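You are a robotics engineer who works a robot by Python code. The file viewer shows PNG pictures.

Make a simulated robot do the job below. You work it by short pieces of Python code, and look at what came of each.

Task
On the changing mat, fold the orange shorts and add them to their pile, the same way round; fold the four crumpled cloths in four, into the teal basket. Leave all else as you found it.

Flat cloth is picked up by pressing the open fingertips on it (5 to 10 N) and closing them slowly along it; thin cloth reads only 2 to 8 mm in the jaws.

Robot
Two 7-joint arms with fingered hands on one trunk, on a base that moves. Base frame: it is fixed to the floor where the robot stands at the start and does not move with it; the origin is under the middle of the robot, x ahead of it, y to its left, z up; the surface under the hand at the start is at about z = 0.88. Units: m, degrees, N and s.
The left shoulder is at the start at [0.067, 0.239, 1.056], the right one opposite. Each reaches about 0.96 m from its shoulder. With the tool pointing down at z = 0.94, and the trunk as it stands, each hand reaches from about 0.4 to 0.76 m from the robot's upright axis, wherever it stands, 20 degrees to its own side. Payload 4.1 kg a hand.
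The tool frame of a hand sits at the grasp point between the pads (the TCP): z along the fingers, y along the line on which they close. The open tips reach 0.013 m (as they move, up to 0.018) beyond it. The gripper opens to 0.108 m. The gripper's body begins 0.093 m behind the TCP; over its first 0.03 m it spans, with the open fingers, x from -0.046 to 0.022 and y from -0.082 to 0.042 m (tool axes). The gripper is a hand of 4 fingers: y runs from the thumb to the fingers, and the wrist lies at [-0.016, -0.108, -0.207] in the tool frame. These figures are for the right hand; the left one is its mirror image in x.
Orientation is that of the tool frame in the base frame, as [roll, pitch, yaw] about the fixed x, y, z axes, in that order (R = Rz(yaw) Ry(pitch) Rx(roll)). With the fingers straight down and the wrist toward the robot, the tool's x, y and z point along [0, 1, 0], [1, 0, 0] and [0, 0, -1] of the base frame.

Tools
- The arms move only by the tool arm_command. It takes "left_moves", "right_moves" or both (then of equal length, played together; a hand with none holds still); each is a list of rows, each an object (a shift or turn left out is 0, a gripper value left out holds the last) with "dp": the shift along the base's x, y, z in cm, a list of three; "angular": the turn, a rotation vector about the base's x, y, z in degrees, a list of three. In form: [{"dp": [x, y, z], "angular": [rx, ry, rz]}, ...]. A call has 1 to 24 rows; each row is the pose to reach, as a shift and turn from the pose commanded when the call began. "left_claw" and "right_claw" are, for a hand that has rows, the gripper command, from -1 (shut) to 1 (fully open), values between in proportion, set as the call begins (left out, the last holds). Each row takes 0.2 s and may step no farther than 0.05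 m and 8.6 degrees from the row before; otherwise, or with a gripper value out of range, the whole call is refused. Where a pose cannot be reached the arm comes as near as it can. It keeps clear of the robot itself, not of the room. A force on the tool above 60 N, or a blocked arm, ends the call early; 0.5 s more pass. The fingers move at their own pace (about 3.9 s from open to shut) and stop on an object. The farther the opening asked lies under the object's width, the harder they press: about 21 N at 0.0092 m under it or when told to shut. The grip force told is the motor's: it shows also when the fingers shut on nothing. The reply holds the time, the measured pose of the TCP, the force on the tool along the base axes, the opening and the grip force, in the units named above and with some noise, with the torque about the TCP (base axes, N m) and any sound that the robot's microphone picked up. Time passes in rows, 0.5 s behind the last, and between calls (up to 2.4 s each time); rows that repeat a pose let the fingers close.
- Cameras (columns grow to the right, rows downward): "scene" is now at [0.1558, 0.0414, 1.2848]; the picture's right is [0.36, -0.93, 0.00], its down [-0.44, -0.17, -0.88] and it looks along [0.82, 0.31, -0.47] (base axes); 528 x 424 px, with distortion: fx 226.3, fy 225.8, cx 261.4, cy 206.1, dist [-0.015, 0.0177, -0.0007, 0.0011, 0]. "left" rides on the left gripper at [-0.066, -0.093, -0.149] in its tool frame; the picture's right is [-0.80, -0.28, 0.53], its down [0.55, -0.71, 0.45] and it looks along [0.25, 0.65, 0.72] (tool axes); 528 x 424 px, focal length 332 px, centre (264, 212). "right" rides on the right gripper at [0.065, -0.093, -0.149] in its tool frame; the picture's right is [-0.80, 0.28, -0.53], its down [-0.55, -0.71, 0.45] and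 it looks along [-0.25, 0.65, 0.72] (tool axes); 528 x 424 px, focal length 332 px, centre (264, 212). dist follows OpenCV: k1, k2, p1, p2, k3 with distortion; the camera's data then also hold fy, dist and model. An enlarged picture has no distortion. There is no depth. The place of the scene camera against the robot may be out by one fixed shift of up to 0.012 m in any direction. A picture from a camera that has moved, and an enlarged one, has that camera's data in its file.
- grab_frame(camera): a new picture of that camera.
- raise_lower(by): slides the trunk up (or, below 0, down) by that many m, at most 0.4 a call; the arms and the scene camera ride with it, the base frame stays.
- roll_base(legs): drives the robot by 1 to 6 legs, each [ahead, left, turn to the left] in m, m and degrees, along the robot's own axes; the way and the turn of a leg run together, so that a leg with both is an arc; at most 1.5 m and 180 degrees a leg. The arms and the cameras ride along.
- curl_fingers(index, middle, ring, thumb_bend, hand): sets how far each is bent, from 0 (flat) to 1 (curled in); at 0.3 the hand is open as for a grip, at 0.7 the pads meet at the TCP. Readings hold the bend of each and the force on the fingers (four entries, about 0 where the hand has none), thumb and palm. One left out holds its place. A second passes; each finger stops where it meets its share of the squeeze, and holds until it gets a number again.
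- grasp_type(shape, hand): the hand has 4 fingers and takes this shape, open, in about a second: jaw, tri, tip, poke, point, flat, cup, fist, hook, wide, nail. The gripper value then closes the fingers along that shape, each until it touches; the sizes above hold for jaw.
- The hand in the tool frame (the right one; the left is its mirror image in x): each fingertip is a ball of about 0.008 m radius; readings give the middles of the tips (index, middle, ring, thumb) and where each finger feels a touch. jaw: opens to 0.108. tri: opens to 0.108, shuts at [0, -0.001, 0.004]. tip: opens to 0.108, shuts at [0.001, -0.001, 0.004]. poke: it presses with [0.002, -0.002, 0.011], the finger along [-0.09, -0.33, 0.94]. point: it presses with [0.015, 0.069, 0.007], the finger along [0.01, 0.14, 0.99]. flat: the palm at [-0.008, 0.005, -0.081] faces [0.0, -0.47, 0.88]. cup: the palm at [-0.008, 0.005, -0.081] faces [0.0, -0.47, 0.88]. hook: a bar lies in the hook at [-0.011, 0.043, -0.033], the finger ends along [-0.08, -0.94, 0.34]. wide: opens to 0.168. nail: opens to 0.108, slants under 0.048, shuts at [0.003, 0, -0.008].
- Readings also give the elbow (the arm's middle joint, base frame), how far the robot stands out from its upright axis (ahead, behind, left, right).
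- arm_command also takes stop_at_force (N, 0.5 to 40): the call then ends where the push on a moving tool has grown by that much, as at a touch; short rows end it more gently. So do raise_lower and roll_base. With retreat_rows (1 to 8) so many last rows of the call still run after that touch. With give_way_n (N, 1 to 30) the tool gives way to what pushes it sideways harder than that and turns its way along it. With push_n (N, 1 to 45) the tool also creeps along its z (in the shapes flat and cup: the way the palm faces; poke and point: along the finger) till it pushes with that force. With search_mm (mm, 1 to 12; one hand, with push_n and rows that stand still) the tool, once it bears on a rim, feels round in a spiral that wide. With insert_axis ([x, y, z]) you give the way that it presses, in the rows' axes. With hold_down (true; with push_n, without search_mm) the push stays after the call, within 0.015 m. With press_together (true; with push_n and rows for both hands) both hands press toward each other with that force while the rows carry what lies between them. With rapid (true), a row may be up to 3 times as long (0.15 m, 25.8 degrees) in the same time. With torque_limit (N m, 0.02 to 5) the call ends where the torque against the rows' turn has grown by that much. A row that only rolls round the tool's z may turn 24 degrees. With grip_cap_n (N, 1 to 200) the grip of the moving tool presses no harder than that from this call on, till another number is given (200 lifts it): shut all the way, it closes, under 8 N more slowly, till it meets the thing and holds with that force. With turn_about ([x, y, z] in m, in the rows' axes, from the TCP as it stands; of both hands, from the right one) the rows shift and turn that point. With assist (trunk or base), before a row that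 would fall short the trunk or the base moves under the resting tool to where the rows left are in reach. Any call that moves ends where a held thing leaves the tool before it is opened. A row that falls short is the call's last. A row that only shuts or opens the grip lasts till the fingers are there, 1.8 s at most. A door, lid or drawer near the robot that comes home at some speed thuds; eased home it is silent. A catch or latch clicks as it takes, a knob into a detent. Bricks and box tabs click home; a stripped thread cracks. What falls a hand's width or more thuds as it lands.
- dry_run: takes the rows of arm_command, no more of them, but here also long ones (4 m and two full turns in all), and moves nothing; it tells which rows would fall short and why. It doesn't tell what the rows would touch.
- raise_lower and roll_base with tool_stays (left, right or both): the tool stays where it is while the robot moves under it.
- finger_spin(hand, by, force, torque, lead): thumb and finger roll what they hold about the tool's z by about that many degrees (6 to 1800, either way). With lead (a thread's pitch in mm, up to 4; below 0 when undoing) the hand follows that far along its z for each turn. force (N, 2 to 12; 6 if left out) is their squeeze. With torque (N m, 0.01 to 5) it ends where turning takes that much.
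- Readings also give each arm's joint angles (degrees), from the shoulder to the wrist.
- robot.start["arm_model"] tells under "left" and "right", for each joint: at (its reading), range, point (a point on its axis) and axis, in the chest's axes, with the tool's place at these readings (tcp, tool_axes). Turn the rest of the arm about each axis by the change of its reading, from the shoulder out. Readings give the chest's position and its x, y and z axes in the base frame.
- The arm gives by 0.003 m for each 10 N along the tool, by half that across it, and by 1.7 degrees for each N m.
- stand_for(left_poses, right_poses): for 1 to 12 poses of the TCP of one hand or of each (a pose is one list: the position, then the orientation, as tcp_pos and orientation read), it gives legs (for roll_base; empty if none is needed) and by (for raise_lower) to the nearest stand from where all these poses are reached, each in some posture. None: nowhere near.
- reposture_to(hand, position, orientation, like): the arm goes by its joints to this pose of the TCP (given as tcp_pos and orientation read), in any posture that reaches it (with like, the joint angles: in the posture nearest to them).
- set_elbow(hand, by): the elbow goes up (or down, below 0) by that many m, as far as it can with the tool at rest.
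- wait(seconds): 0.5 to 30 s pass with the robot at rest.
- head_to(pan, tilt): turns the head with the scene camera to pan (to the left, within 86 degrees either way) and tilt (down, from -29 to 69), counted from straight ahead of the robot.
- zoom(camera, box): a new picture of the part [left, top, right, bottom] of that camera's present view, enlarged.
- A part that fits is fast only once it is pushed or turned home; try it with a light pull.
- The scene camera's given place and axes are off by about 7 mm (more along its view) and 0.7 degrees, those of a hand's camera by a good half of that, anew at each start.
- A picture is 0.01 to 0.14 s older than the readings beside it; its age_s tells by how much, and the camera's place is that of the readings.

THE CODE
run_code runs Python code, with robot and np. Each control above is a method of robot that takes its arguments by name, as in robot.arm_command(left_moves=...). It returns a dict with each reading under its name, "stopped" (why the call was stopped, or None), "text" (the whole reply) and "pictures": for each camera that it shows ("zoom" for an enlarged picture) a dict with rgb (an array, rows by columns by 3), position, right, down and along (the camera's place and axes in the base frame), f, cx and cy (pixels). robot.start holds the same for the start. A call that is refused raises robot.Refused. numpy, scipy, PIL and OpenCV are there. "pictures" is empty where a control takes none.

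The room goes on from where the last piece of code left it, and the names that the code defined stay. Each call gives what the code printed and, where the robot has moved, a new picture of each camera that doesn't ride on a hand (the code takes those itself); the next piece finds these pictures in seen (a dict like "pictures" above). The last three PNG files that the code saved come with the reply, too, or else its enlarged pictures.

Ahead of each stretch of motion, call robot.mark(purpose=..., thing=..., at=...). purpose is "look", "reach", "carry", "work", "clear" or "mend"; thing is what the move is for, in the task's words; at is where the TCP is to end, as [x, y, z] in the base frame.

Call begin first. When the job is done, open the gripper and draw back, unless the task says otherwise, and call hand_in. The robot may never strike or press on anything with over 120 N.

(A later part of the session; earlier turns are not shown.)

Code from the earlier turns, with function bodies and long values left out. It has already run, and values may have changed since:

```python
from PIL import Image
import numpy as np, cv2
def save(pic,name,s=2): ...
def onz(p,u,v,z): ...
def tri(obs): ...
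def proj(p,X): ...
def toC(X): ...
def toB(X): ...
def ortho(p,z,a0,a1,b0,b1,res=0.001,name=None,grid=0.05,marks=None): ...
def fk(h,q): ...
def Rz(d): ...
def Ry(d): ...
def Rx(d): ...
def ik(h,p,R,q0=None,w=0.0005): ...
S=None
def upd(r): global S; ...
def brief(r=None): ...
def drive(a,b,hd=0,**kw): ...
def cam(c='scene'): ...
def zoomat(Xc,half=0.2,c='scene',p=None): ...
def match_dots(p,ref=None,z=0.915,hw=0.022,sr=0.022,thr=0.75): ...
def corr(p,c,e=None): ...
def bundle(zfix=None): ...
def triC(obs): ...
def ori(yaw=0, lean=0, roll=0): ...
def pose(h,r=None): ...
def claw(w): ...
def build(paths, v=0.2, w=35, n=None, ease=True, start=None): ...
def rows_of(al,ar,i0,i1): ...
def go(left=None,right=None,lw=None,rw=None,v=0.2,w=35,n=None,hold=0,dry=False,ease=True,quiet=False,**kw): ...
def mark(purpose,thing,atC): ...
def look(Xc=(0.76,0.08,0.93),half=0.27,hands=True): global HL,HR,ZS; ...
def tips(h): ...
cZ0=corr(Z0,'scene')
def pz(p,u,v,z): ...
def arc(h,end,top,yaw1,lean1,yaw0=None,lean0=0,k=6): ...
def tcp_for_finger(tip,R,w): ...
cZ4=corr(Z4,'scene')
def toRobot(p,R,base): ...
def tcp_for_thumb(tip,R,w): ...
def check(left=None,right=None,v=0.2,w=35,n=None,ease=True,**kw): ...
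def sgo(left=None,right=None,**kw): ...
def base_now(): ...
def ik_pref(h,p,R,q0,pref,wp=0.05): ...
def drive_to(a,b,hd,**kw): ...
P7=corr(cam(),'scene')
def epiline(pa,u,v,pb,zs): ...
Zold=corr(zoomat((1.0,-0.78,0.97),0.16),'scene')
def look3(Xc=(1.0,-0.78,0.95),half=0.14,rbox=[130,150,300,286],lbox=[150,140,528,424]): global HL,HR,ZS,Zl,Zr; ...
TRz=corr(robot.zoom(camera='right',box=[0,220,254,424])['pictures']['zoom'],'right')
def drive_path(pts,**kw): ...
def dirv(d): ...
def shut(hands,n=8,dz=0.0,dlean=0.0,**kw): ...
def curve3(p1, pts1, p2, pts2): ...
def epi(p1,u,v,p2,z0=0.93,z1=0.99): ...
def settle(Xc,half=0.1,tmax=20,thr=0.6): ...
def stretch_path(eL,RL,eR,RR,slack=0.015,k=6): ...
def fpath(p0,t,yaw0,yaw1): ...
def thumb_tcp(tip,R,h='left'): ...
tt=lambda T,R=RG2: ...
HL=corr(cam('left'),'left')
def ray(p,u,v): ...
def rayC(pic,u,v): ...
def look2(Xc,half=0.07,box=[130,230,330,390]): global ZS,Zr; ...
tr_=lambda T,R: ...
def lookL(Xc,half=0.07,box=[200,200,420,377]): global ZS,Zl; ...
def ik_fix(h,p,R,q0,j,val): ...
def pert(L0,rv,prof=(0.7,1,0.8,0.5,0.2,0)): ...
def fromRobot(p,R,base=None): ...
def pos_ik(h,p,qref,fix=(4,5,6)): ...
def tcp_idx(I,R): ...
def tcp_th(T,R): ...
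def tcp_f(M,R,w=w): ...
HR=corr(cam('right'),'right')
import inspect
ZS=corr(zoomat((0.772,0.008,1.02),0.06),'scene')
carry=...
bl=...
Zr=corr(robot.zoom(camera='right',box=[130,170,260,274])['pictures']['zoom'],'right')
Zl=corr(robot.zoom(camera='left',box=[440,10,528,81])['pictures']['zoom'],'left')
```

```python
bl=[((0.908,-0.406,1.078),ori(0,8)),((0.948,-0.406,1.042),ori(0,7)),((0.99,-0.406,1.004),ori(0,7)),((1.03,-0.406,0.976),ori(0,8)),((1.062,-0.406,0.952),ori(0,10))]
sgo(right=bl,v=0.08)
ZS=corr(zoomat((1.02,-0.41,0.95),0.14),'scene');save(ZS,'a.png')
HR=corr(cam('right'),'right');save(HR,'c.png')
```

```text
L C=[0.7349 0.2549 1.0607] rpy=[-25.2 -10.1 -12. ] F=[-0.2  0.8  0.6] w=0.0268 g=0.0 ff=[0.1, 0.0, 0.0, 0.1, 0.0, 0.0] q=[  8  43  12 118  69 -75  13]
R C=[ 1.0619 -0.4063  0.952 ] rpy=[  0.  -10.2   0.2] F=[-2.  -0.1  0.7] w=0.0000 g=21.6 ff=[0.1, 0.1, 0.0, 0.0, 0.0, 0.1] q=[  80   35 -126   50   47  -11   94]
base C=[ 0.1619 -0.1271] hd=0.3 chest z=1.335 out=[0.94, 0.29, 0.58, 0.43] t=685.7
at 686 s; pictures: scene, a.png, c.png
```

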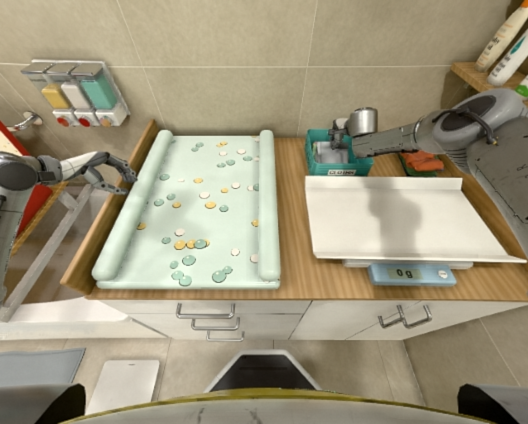

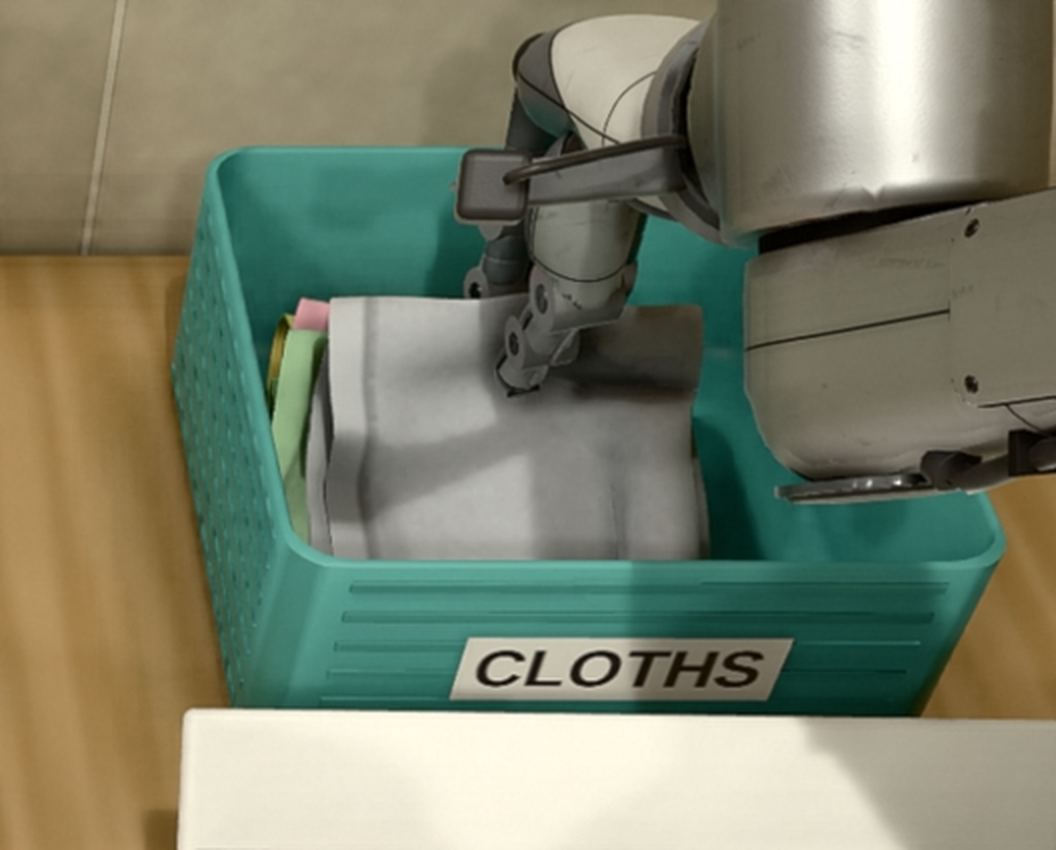

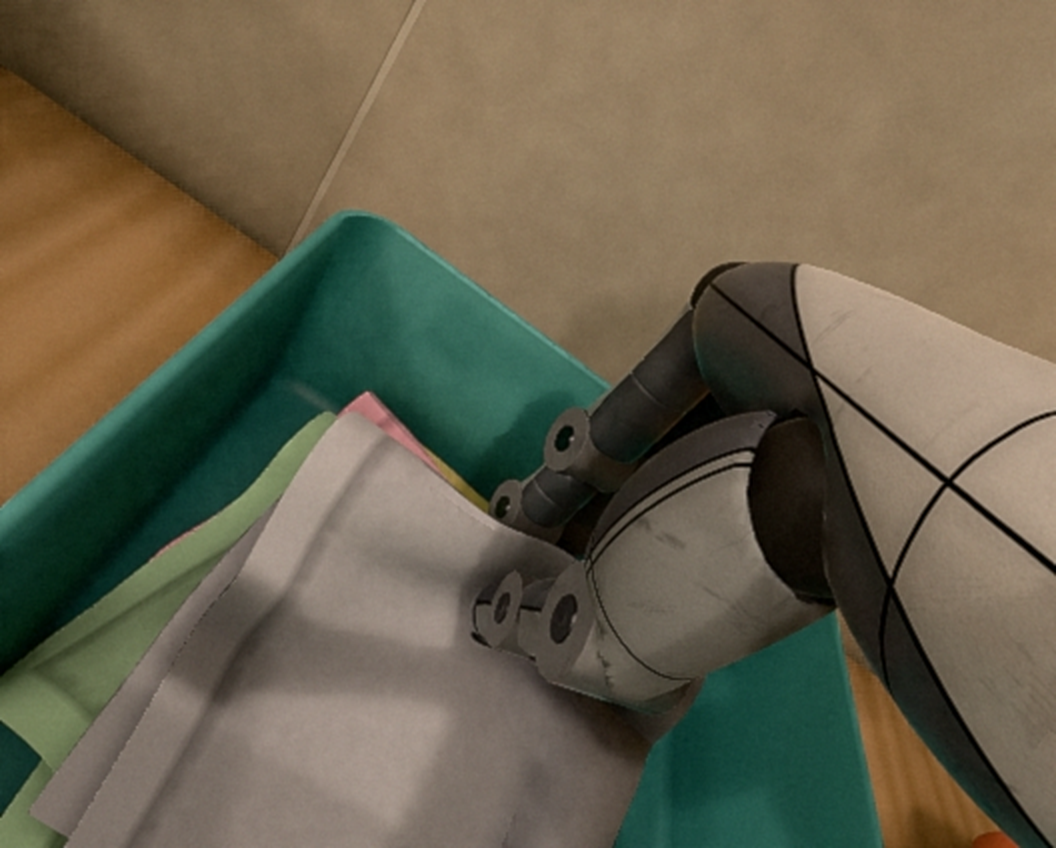

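```python
mark('clear','grey cloth',(0.96,-0.45,1.07))
rel=[((1.070,-0.406,0.947),ori(0,13)),((1.081,-0.406,0.947),ori(0,18)),((1.09,-0.406,0.948),ori(0,24))]
sgo(right=rel,rw=0.018,n=8)
print(tips('right'))
ZS=corr(zoomat((1.02,-0.41,0.95),0.14),'scene');save(ZS,'a.png')
HR=corr(cam('right'),'right');save(HR,'c.png')
```

```text
L C=[0.7351 0.2549 1.0606] rpy=[-25.2 -10.  -12. ] F=[-0.1  1.   0.8] w=0.0268 g=0.0 ff=[0.0, 0.1, 0.0, 0.0, 0.1, 0.0] q=[  8  43  12 118  69 -75  13]
R C=[ 1.0898 -0.4059  0.9478] rpy=[  0.2 -24.1  -0.1] F=[-1.9  0.6  1.3] w=0.0199 g=0.0 ff=[0.1, 0.1, 0.1, 0.1, 0.0, 0.0] q=[ 63  33 -90  37   2 -13 104]
base C=[ 0.1619 -0.1271] hd=0.3 chest z=1.335 out=[0.97, 0.29, 0.58, 0.43] t=688.5
[[ 1.1071 -0.3971  0.9511]
 [ 1.1068 -0.416   0.9511]
 [ 1.1057 -0.4325  0.9549]
 [ 1.0741 -0.4068  0.9382]]
at 689 s; pictures: scene, a.png, c.png
```

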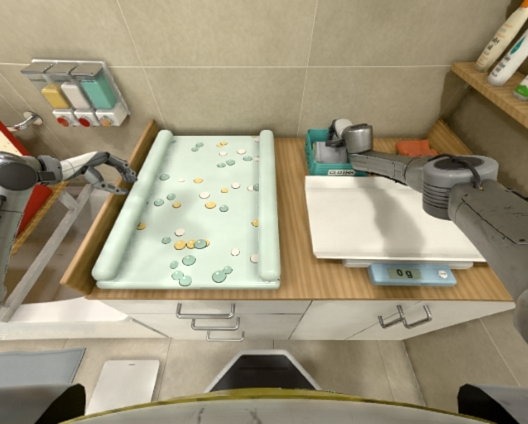

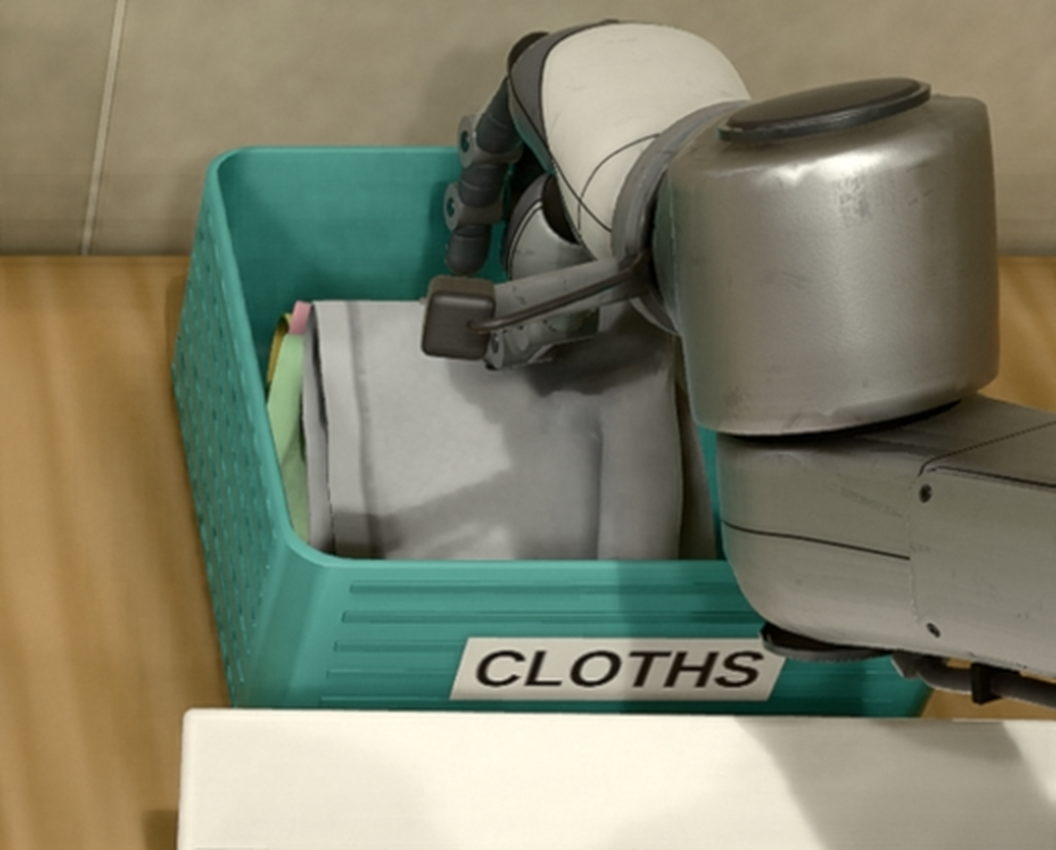

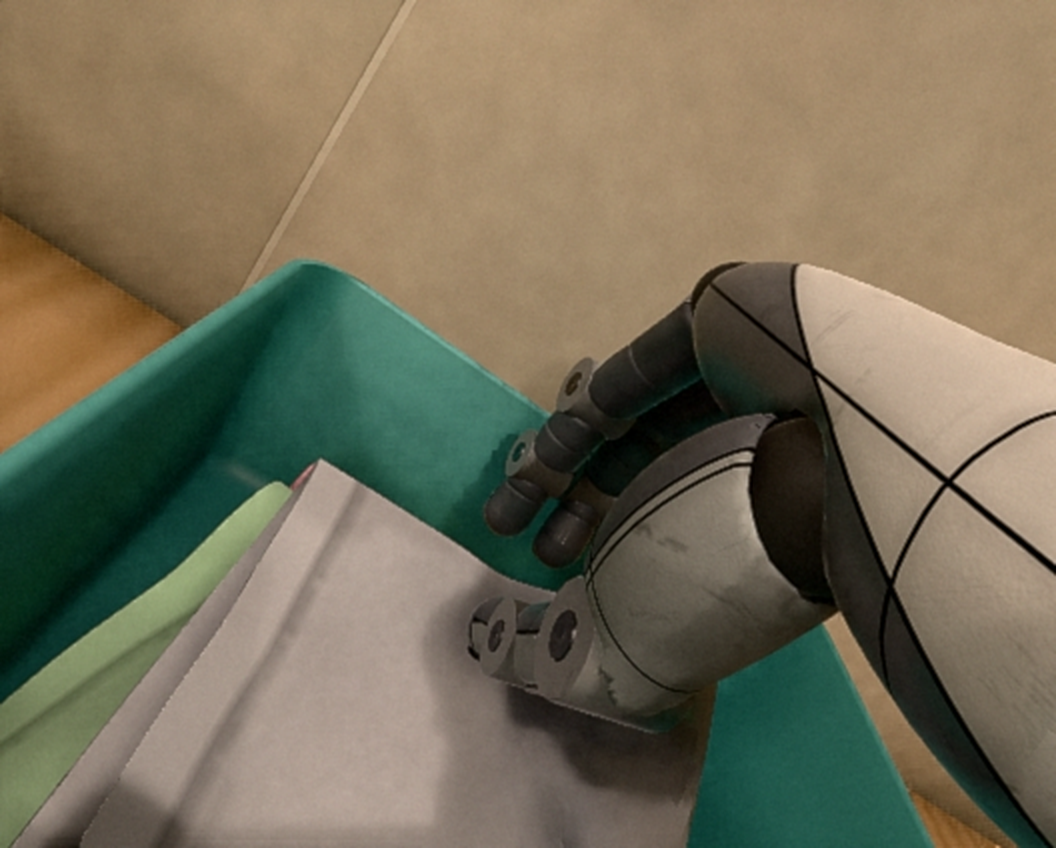

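```python
out=[((1.086,-0.408,0.98),ori(0,21)),((1.04,-0.43,1.045),ori(6,10)),((0.96,-0.455,1.07),ori(8,4))]
sgo(right=out,v=0.12)
ZS=corr(zoomat((1.02,-0.41,0.95),0.14),'scene');save(ZS,'a.png')
HR=corr(cam('right'),'right');save(HR,'c.png')
Zr=corr(zoomat((1.03,-0.405,0.935),0.12,'right'),'right');save(Zr,'b.png')
```

```text
L C=[0.7355 0.2547 1.0605] rpy=[-25.2 -10.  -12. ] F=[-0.3  1.3  0.5] w=0.0268 g=0.0 ff=[0.0, 0.0, 0.0, 0.1, 0.0, 0.0] q=[  8  43  12 118  69 -75  13]
R C=[ 0.96   -0.4551  1.07  ] rpy=[ 0.3 -3.9  8.1] F=[-1.2  0.7  1.4] w=0.0199 g=0.0 ff=[0.1, 0.0, 0.1, 0.0, 0.0, 0.0] q=[  96   60 -125   87   57  -18   73]
base C=[ 0.1619 -0.1271] hd=0.3 chest z=1.334 out=[0.86, 0.29, 0.58, 0.54] t=691.2
at 691 s; pictures: scene, a.png, c.png, b.png
```

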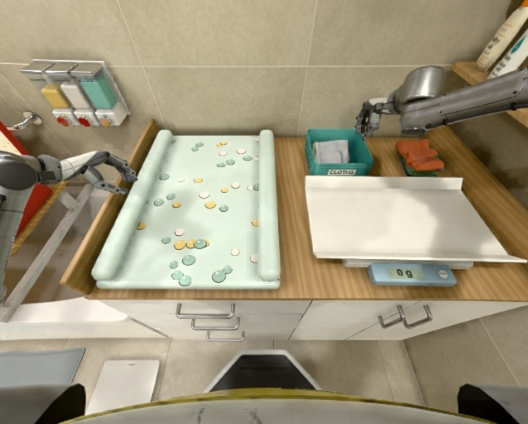

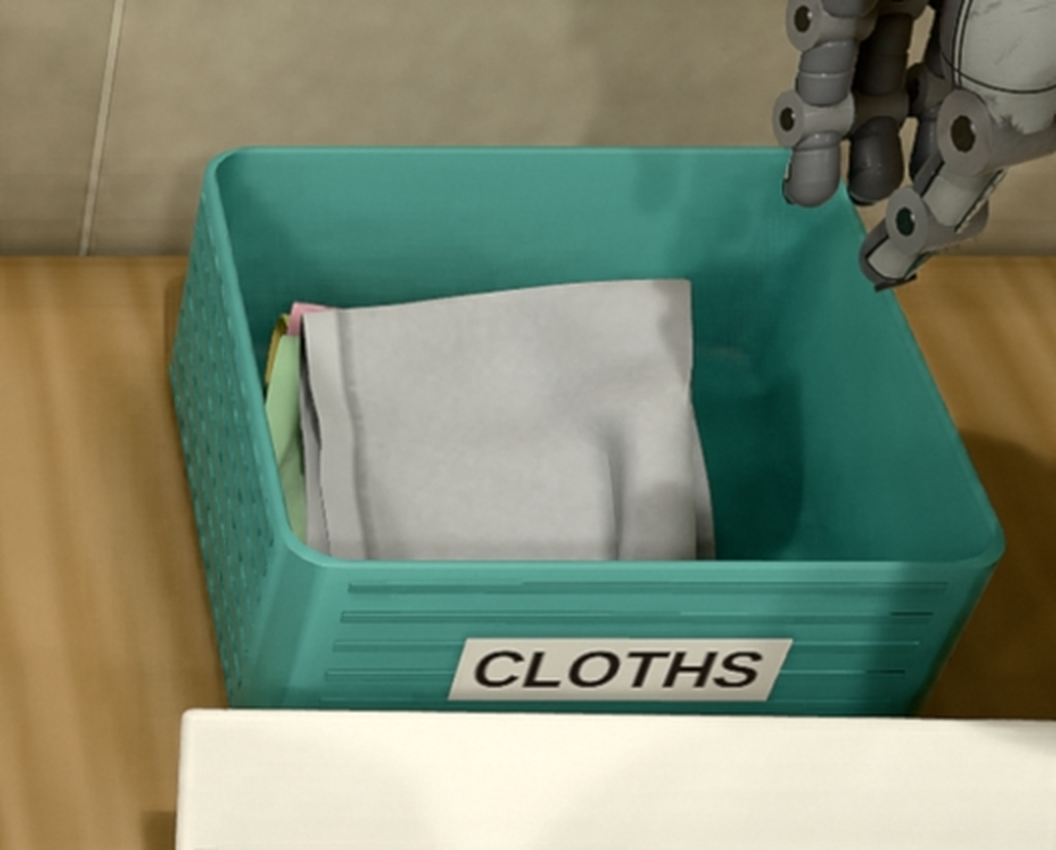

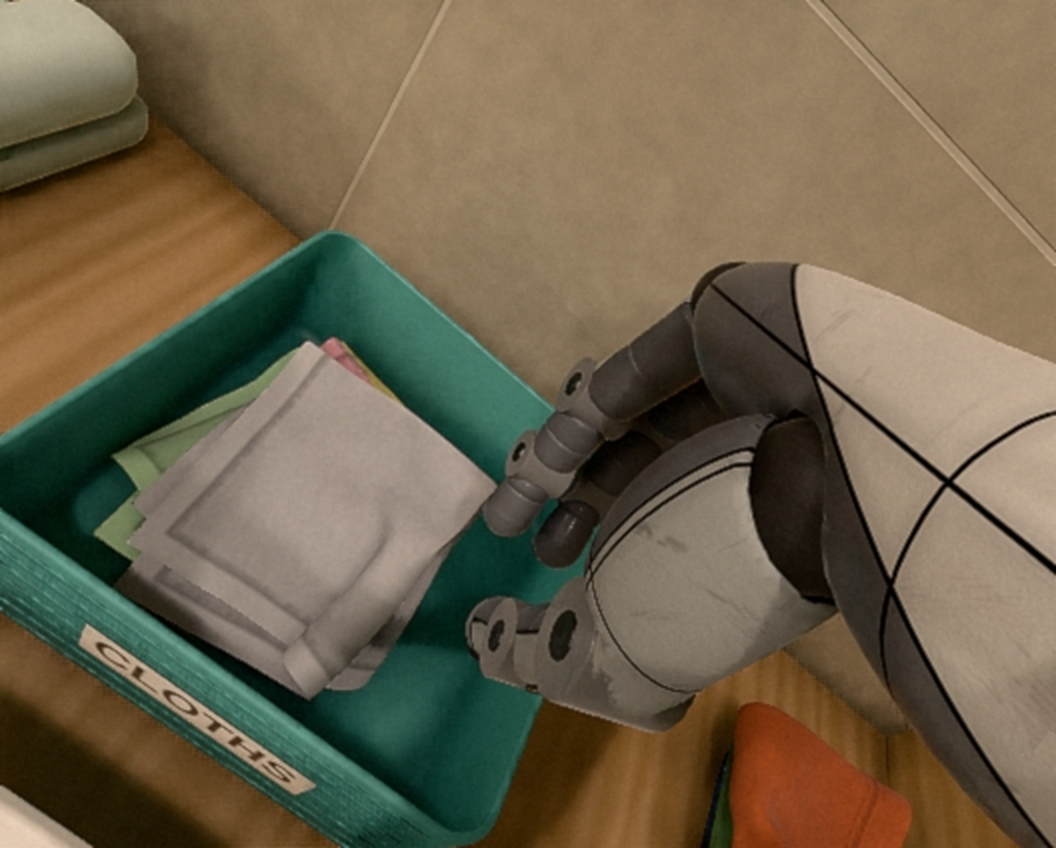

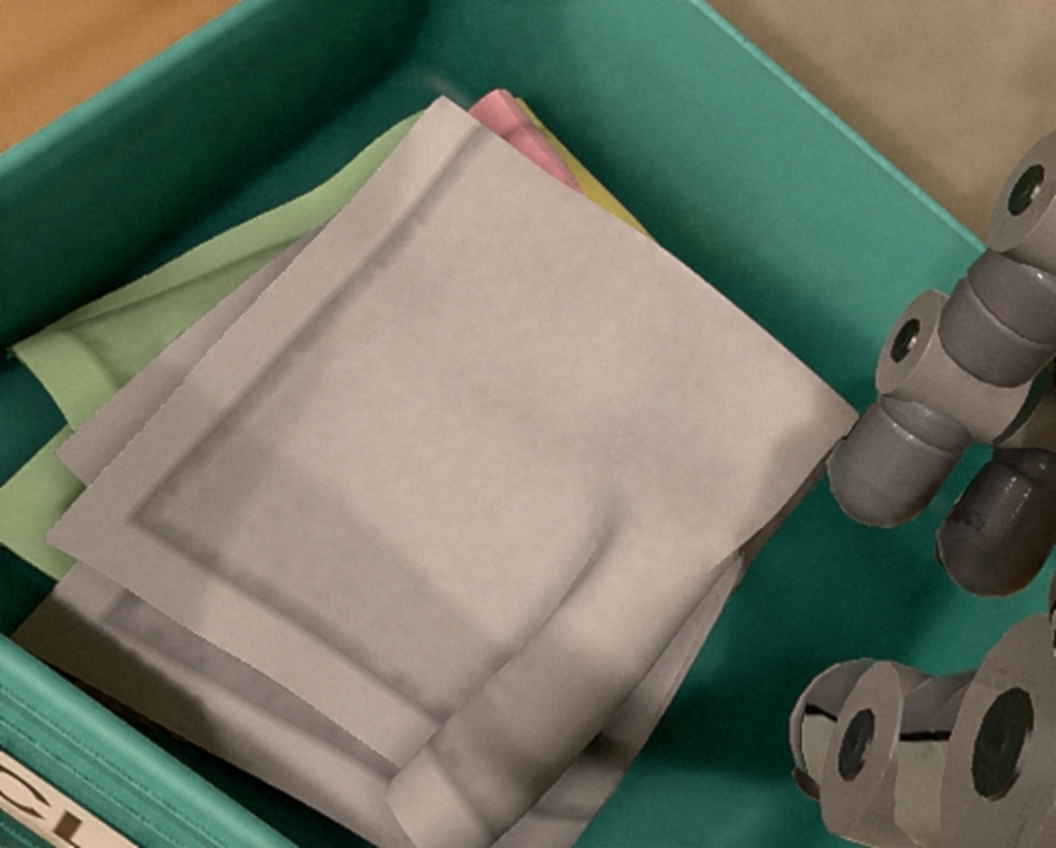

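```python
for nme,uv,z in [('top corner',(48,540),0.935),('2nd corner',(10,635),0.93),('3rd corner',(55,455),0.93),('far L',(442,97),0.93),('far R',(858,415),0.945),('green c1',(10,350),0.92),('green c2',(0,500),0.915)]:
    print(nme,pz(Zr,*uv,z))
print('near R',pz(HR,310,698,0.935),pz(HR,360,688,0.925))
print(triC([(ZS,690,281),(Zr,858,415)]),triC([(ZS,302,315),(Zr,442,97)]))
Z2=corr(zoomat((1.04,-0.72,0.93),0.15),'scene');save(Z2,'a.png')
Zr2=corr(robot.zoom(camera='right',box=[320,310,480,424])['pictures']['zoom'],'right');save(Zr2,'b.png')
save(robot.start['pictures']['scene'],'c.png')
```

```text
top corner [ 0.9553 -0.3539  0.935 ]
2nd corner [ 0.9409 -0.3606  0.93  ]
3rd corner [ 0.9701 -0.3424  0.93  ]
far L [ 1.0975 -0.3372  0.93  ]
far R [ 1.0907 -0.4663  0.945 ]
green c1 [ 0.9855 -0.3194  0.92  ]
green c2 [ 0.9637 -0.339   0.915 ]
near R [ 0.9481 -0.447   0.935 ] [ 0.967  -0.4645  0.925 ]
(array([ 1.0696, -0.4606,  0.9689]), array([0.0002, 0.0002])) (array([ 1.0887, -0.3393,  0.9408]), array([0.0005, 0.0005]))
at 691 s; pictures: a.png, b.png, c.png
```

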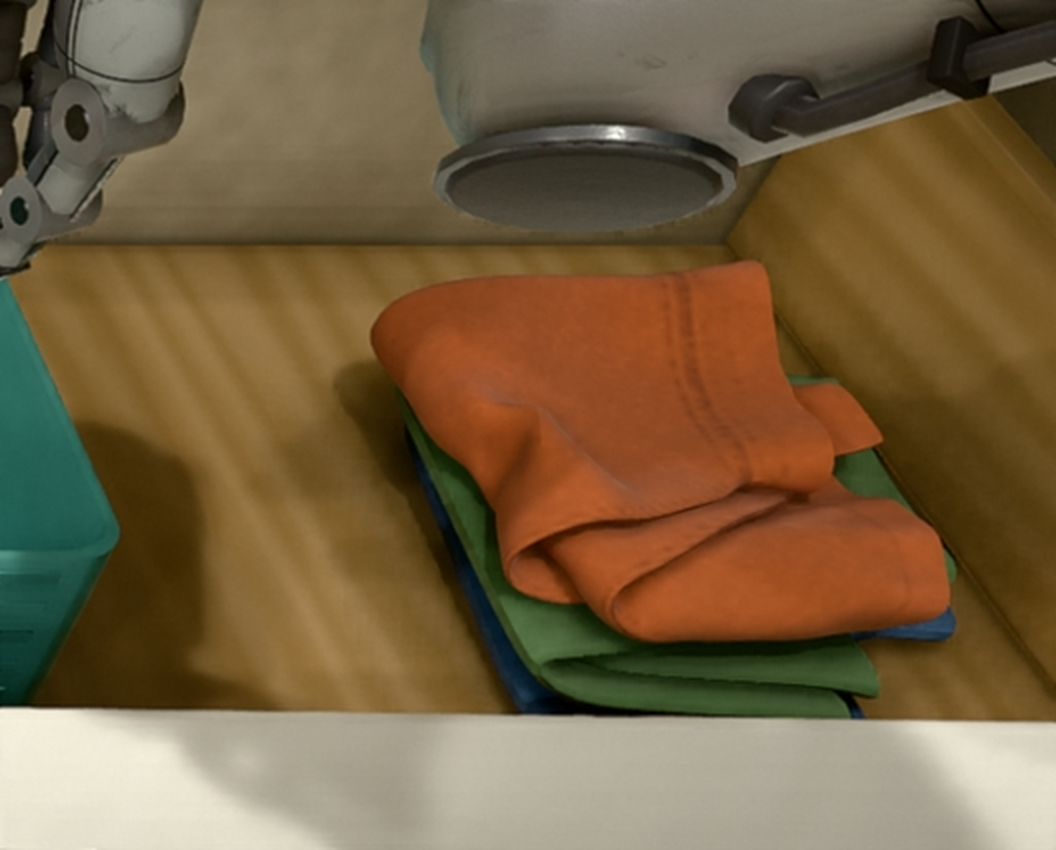

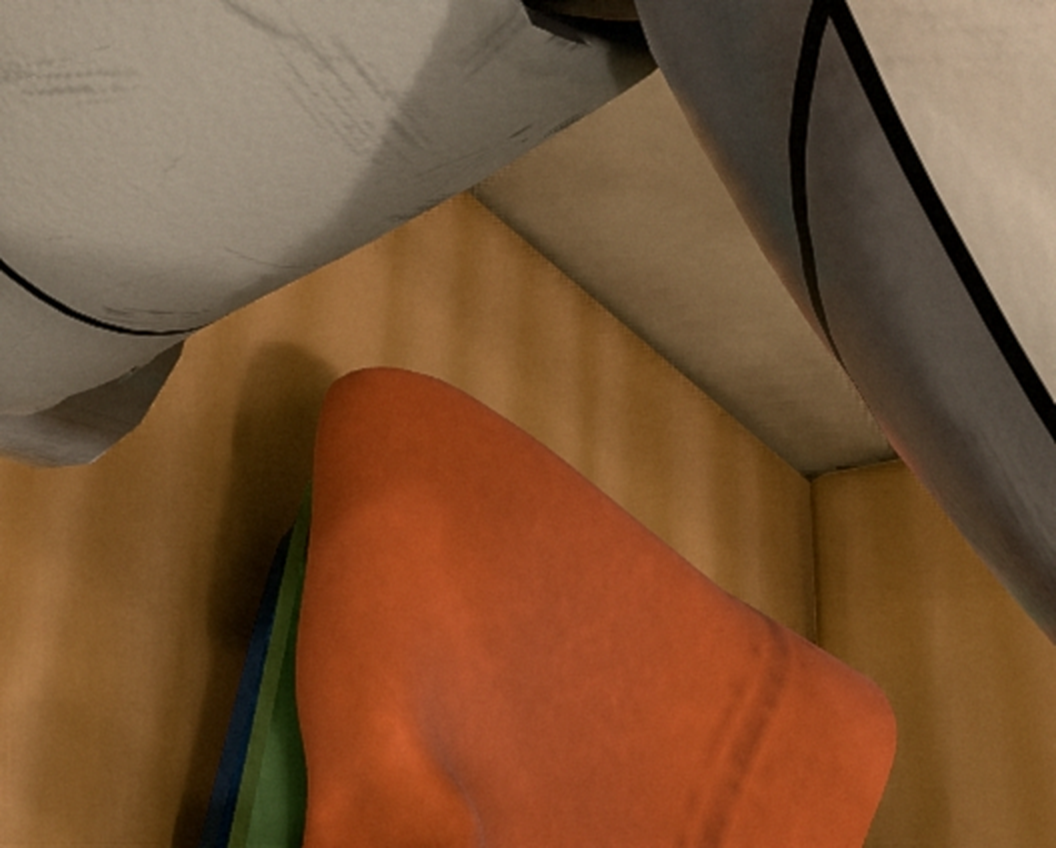

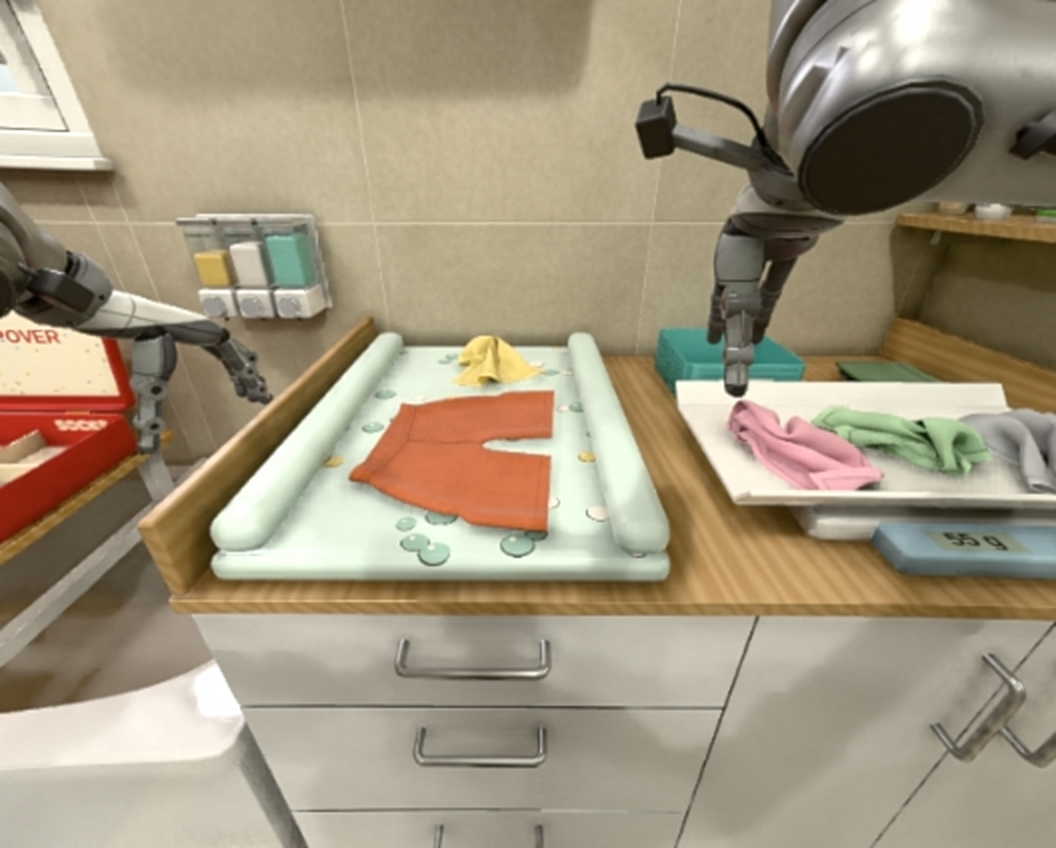

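```python
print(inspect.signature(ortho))
print('far R',triC([(Z2,762,263),(Zr2,885,692)]),'far L',triC([(Z2,385,312),(Zr2,345,375)]))
for nme,uv,z in [('leg hem far',(883,440),0.91),('near R',(948,608),0.915),('near L',(640,640),0.91),('left',(515,590),0.91),('waist near',(832,485),0.93),('g nearL',(545,675),0.895),('g nearR',(878,695),0.895),('g farL',(400,395),0.895),('g farR',(835,378),0.895),('g R',(955,572),0.89)]:
    print(nme,pz(Z2,*uv,z))
import os
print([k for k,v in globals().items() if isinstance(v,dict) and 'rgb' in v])
```

```text
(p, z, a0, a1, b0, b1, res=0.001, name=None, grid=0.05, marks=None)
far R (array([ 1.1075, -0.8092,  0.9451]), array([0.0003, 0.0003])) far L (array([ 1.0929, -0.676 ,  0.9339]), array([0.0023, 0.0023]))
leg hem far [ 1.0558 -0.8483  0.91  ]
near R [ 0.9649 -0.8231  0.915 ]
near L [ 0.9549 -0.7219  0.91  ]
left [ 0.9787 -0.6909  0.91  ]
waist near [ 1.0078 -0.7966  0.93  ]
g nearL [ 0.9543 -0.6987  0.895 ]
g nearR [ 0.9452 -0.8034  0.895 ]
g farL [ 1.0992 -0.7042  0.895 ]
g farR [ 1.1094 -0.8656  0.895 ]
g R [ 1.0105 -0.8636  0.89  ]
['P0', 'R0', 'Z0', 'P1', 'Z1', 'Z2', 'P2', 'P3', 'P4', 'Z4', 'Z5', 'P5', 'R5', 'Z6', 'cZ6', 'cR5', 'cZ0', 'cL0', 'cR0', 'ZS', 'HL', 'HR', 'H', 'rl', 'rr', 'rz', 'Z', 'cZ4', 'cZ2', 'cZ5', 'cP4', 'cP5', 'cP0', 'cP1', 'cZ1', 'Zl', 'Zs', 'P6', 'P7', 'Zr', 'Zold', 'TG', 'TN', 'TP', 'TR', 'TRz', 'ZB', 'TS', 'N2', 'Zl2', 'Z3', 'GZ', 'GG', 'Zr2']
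at 691 s; pictures: none, as the robot has not moved
```

```python
for k in ['Z0','Z1','Z4','Z5','Z6','cZ6','cZ4','cZ5','cZ2','R5','Z3','Z','Zs','Zold']:
    p=globals()[k];uv=proj(p,toB((1.03,-0.77,0.9)))[0];print(k,toC(p['position']).round(2),round(p['f']),uv.round())
ortho(Z2,0.915,0.88,1.2,-0.93,-0.6,res=0.0005,name='a.png')
```

```text
Z0 [ 0.16 -0.02  1.28] 661 [856. 116.]
Z1 [ 0.13 -0.09  1.28] 595 [259. 105.]
Z4 [0.26 0.02 1.55] 2132 [255. 206.]
Z5 [0.26 0.02 1.55] 662 [291.  88.]
Z6 [0.26 0.08 1.52] 637 [825.  95.]
cZ6 [0.26 0.09 1.52] 637 [834.  94.]
cZ4 [0.26 0.03 1.55] 2132 [271. 208.]
cZ5 [0.26 0.03 1.55] 662 [296.  89.]
cZ2 [ 0.14 -0.08  1.28] 1355 [239. 209.]
R5 [0.59 0.16 1.57] 332 [435. 379.]
Z3 [ 0.66 -0.31  1.  ] 1251 [-31. 820.]
Z [0.26 0.09 1.52] 1176 [1317. -141.]
Zs [0.26 0.08 1.52] 1356 [1441. -214.]
Zold [ 0.3  -0.43  1.52] 1354 [247. 276.]
at 691 s; pictures: a.png
```

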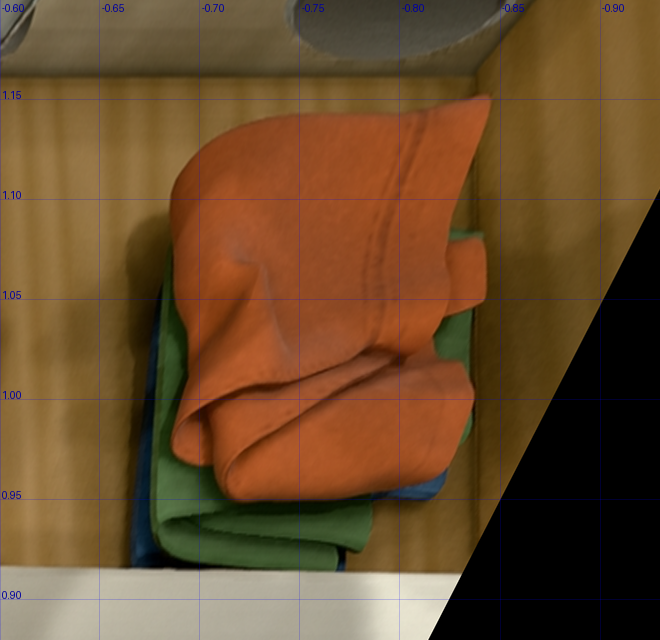

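```python
save(cZ4,'a.png');save(Zold,'b.png')
ortho(cZ4,0.895,0.88,1.2,-0.93,-0.6,res=0.0005,name='c.png')
```

```text
at 691 s; pictures: a.png, b.png, c.png
```

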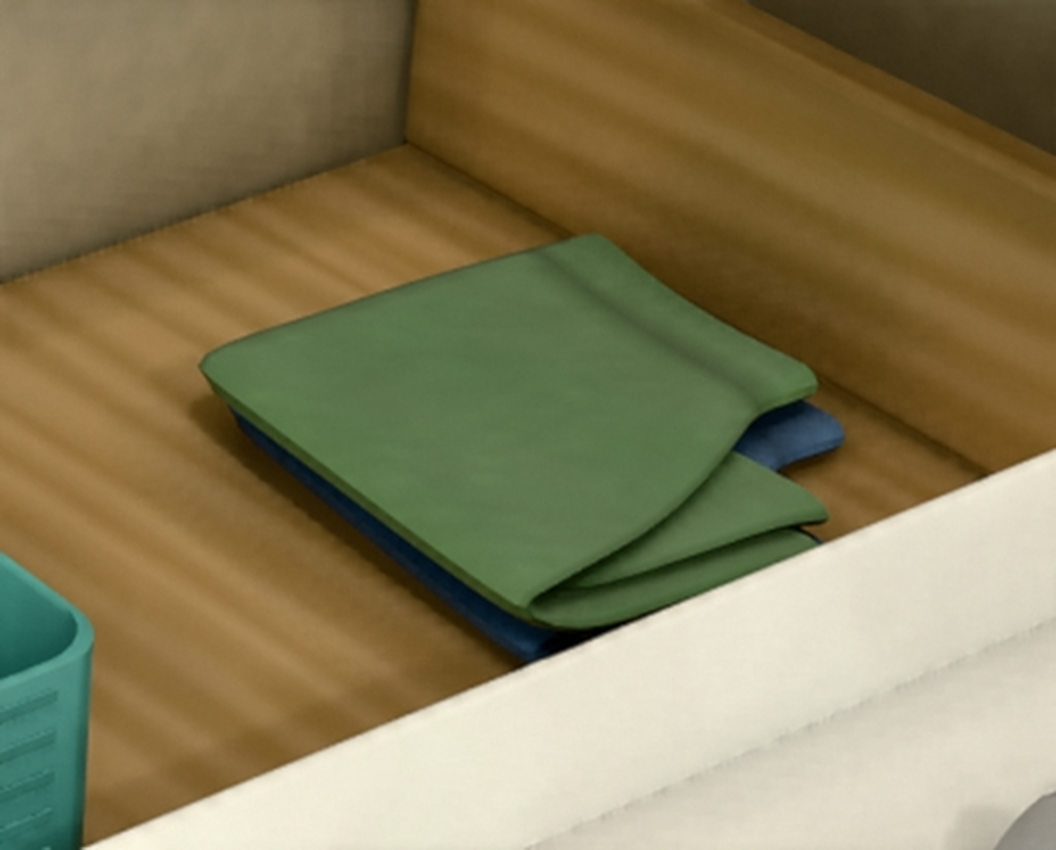

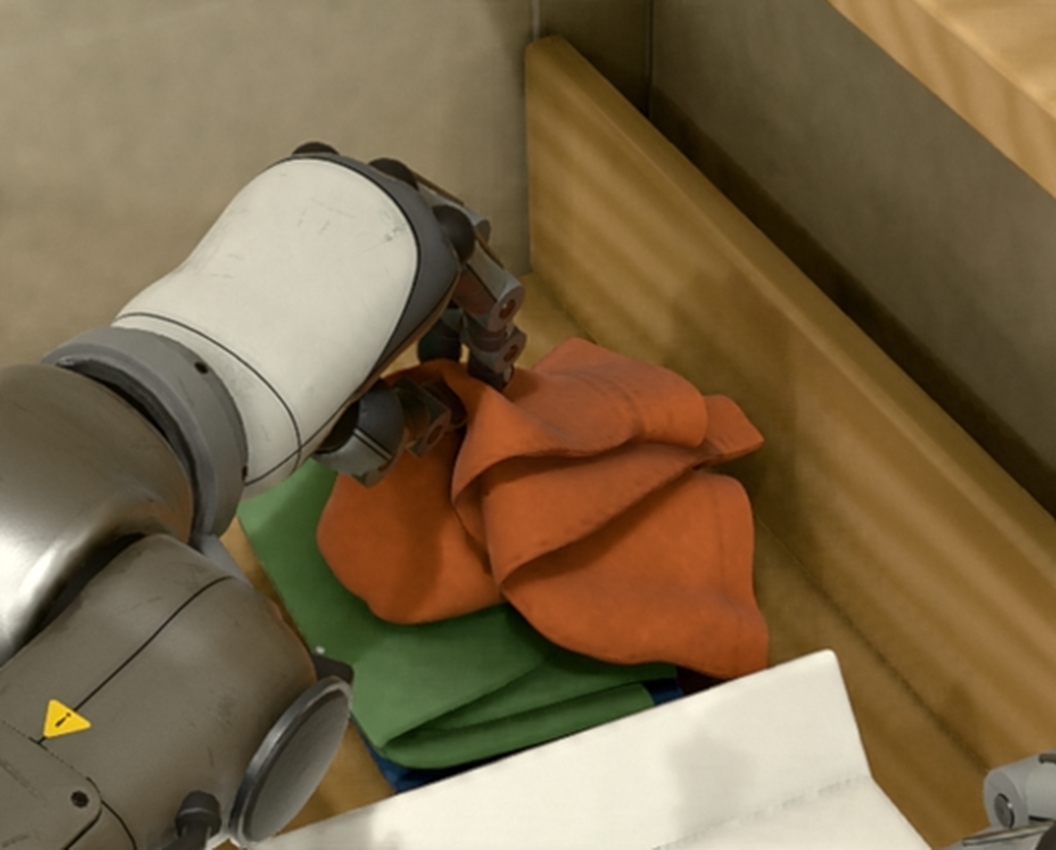

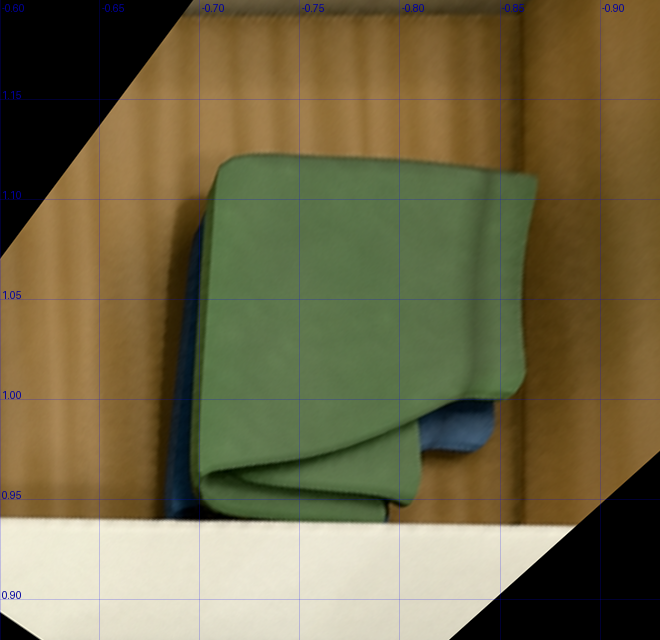

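```python
Z3=corr(zoomat((1.02,-0.765,0.925),0.06),'scene');save(Z3,'a.png')
im=Z3['rgb'].astype(float);g=np.clip((im/255)**0.7*1.25,0,1)*255
Image.fromarray(g.astype(np.uint8)).resize((1056,848),Image.LANCZOS).save('b.png')
ortho(cZ0,0.92,0.5,1.1,-0.15,0.35,res=0.0007,name='c.png')
```

```text
at 691 s; pictures: a.png, b.png, c.png
```

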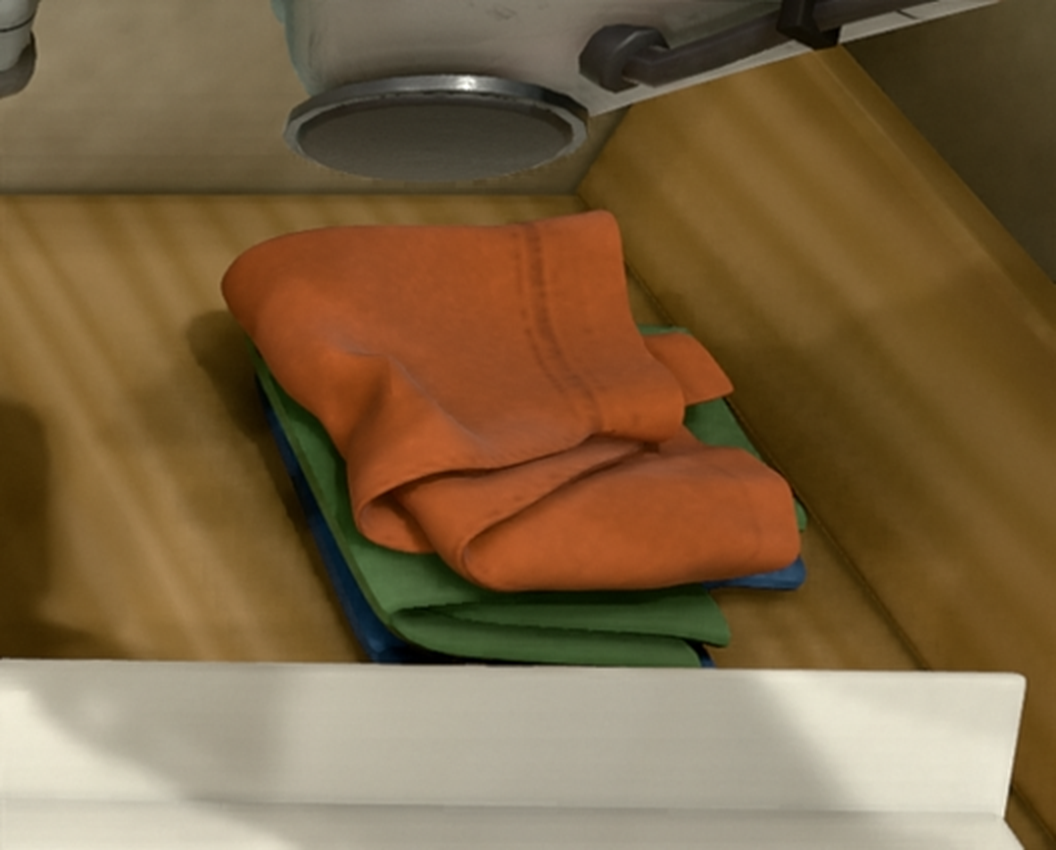

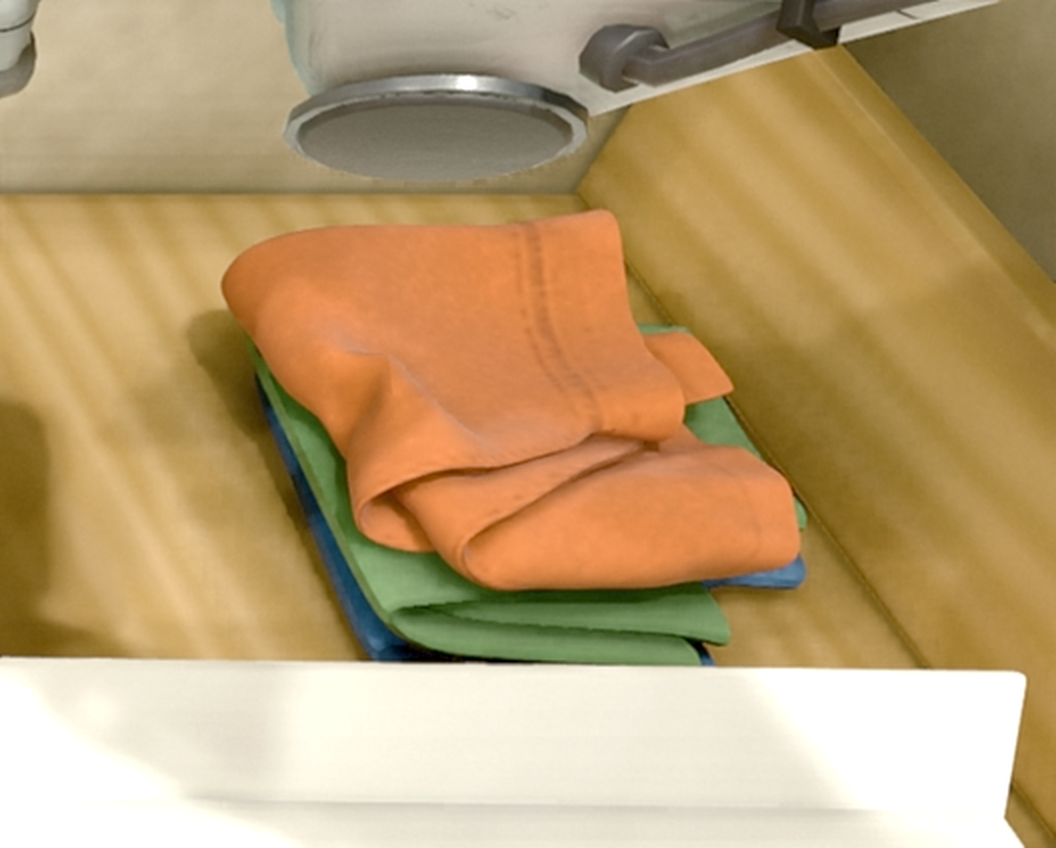

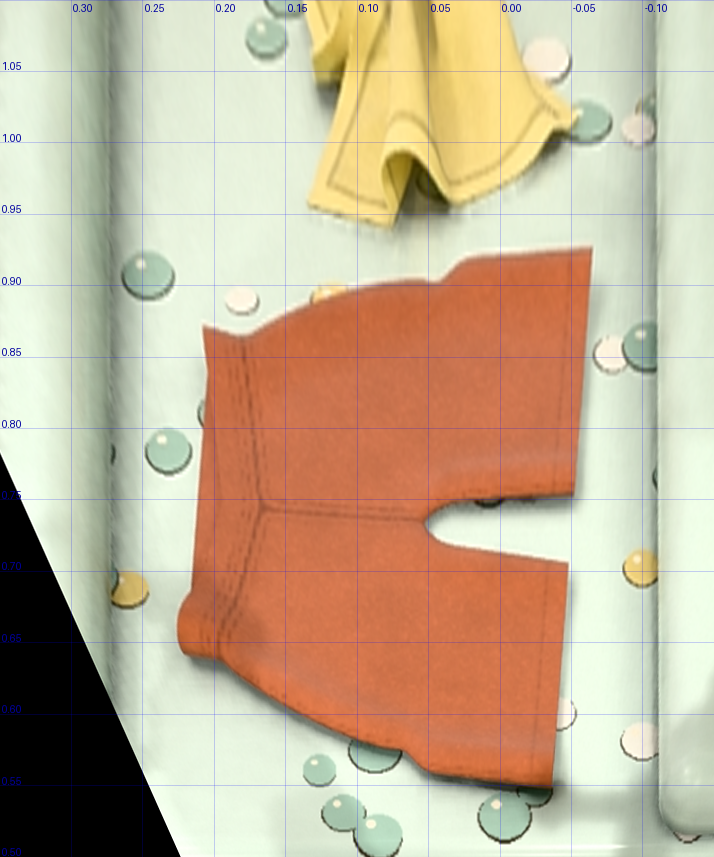

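```python
for k,v in list(globals().items()):
    if isinstance(v,dict) and 'rgb' in v:
        X=toB((1.03,-0.77,0.92));d=(X-np.array(v['position']))@np.array(v['along'])
        uv=proj(v,X)[0]
        if d>0 and -50<uv[0]<580 and -50<uv[1]<470: print(k,toC(v['position']).round(2),round(v['f']),uv.round())
print(sorted(os.listdir('.')))
print(S['right_joint angles'],toC(np.array(S['right_elbow'])) if np.abs(S['right_elbow'][0])<5 else '')
```

```text
p [ 0.3  -0.43  1.52] 1354 [246. 253.]
P0 [ 0.16 -0.02  1.28] 226 [444. 185.]
R0 [ 0.47 -0.09  1.29] 332 [406. 160.]
P1 [ 0.13 -0.09  1.28] 226 [248. 166.]
Z1 [ 0.13 -0.09  1.28] 595 [259.  95.]
Z2 [ 0.3  -0.12  1.52] 1354 [353. 233.]
P4 [0.26 0.02 1.55] 226 [299. 187.]
Z4 [0.26 0.02 1.55] 2132 [259. 177.]
Z5 [0.26 0.02 1.55] 662 [292.  79.]
P5 [0.26 0.08 1.52] 226 [466. 150.]
R5 [0.59 0.16 1.57] 332 [442. 379.]
cR5 [0.59 0.17 1.57] 332 [436. 381.]
cR0 [ 0.47 -0.09  1.29] 332 [402. 163.]
HR [ 0.85 -0.4   1.22] 332 [416. 451.]
cZ4 [0.26 0.03 1.55] 2132 [275. 178.]
cZ2 [ 0.14 -0.08  1.28] 1355 [238. 187.]
cZ5 [0.26 0.03 1.55] 662 [297.  79.]
cP4 [0.26 0.03 1.55] 226 [301. 187.]
cP5 [0.26 0.09 1.52] 226 [469. 150.]
cP0 [ 0.16 -0.01  1.28] 226 [447. 185.]
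cP1 [ 0.14 -0.08  1.28] 226 [250. 166.]
cZ1 [ 0.14 -0.08  1.28] 595 [263.  95.]
P6 [0.26 0.09 1.52] 226 [469. 150.]
P7 [ 0.3  -0.43  1.52] 226 [252. 145.]
Zold [ 0.3  -0.43  1.52] 1354 [246. 253.]
TR [ 0.44 -0.61  1.15] 332 [214. 238.]
TRz [ 0.44 -0.61  1.15] 689 [445.  38.]
TS [ 0.3  -0.12  1.52] 819 [375.  -6.]
Z3 [ 0.3  -0.12  1.52] 1353 [278. 207.]
['.link', '.mark', '.new', '.shown', 'a.png', 'b.png', 'c.png', 'd.png', 'e.png', 'f.png', 'now.json', 'pics', 'printed.txt']
[95.6, 60.1, -125.3, 87.1, 57.0, -17.5, 73.3] [ 0.5519 -0.5848  1.439 ]
at 691 s; pictures: none, as the robot has not moved
```

```python
save(TRz,'a.png');save(P7,'b.png')
```

```text
at 691 s; pictures: a.png, b.png
```

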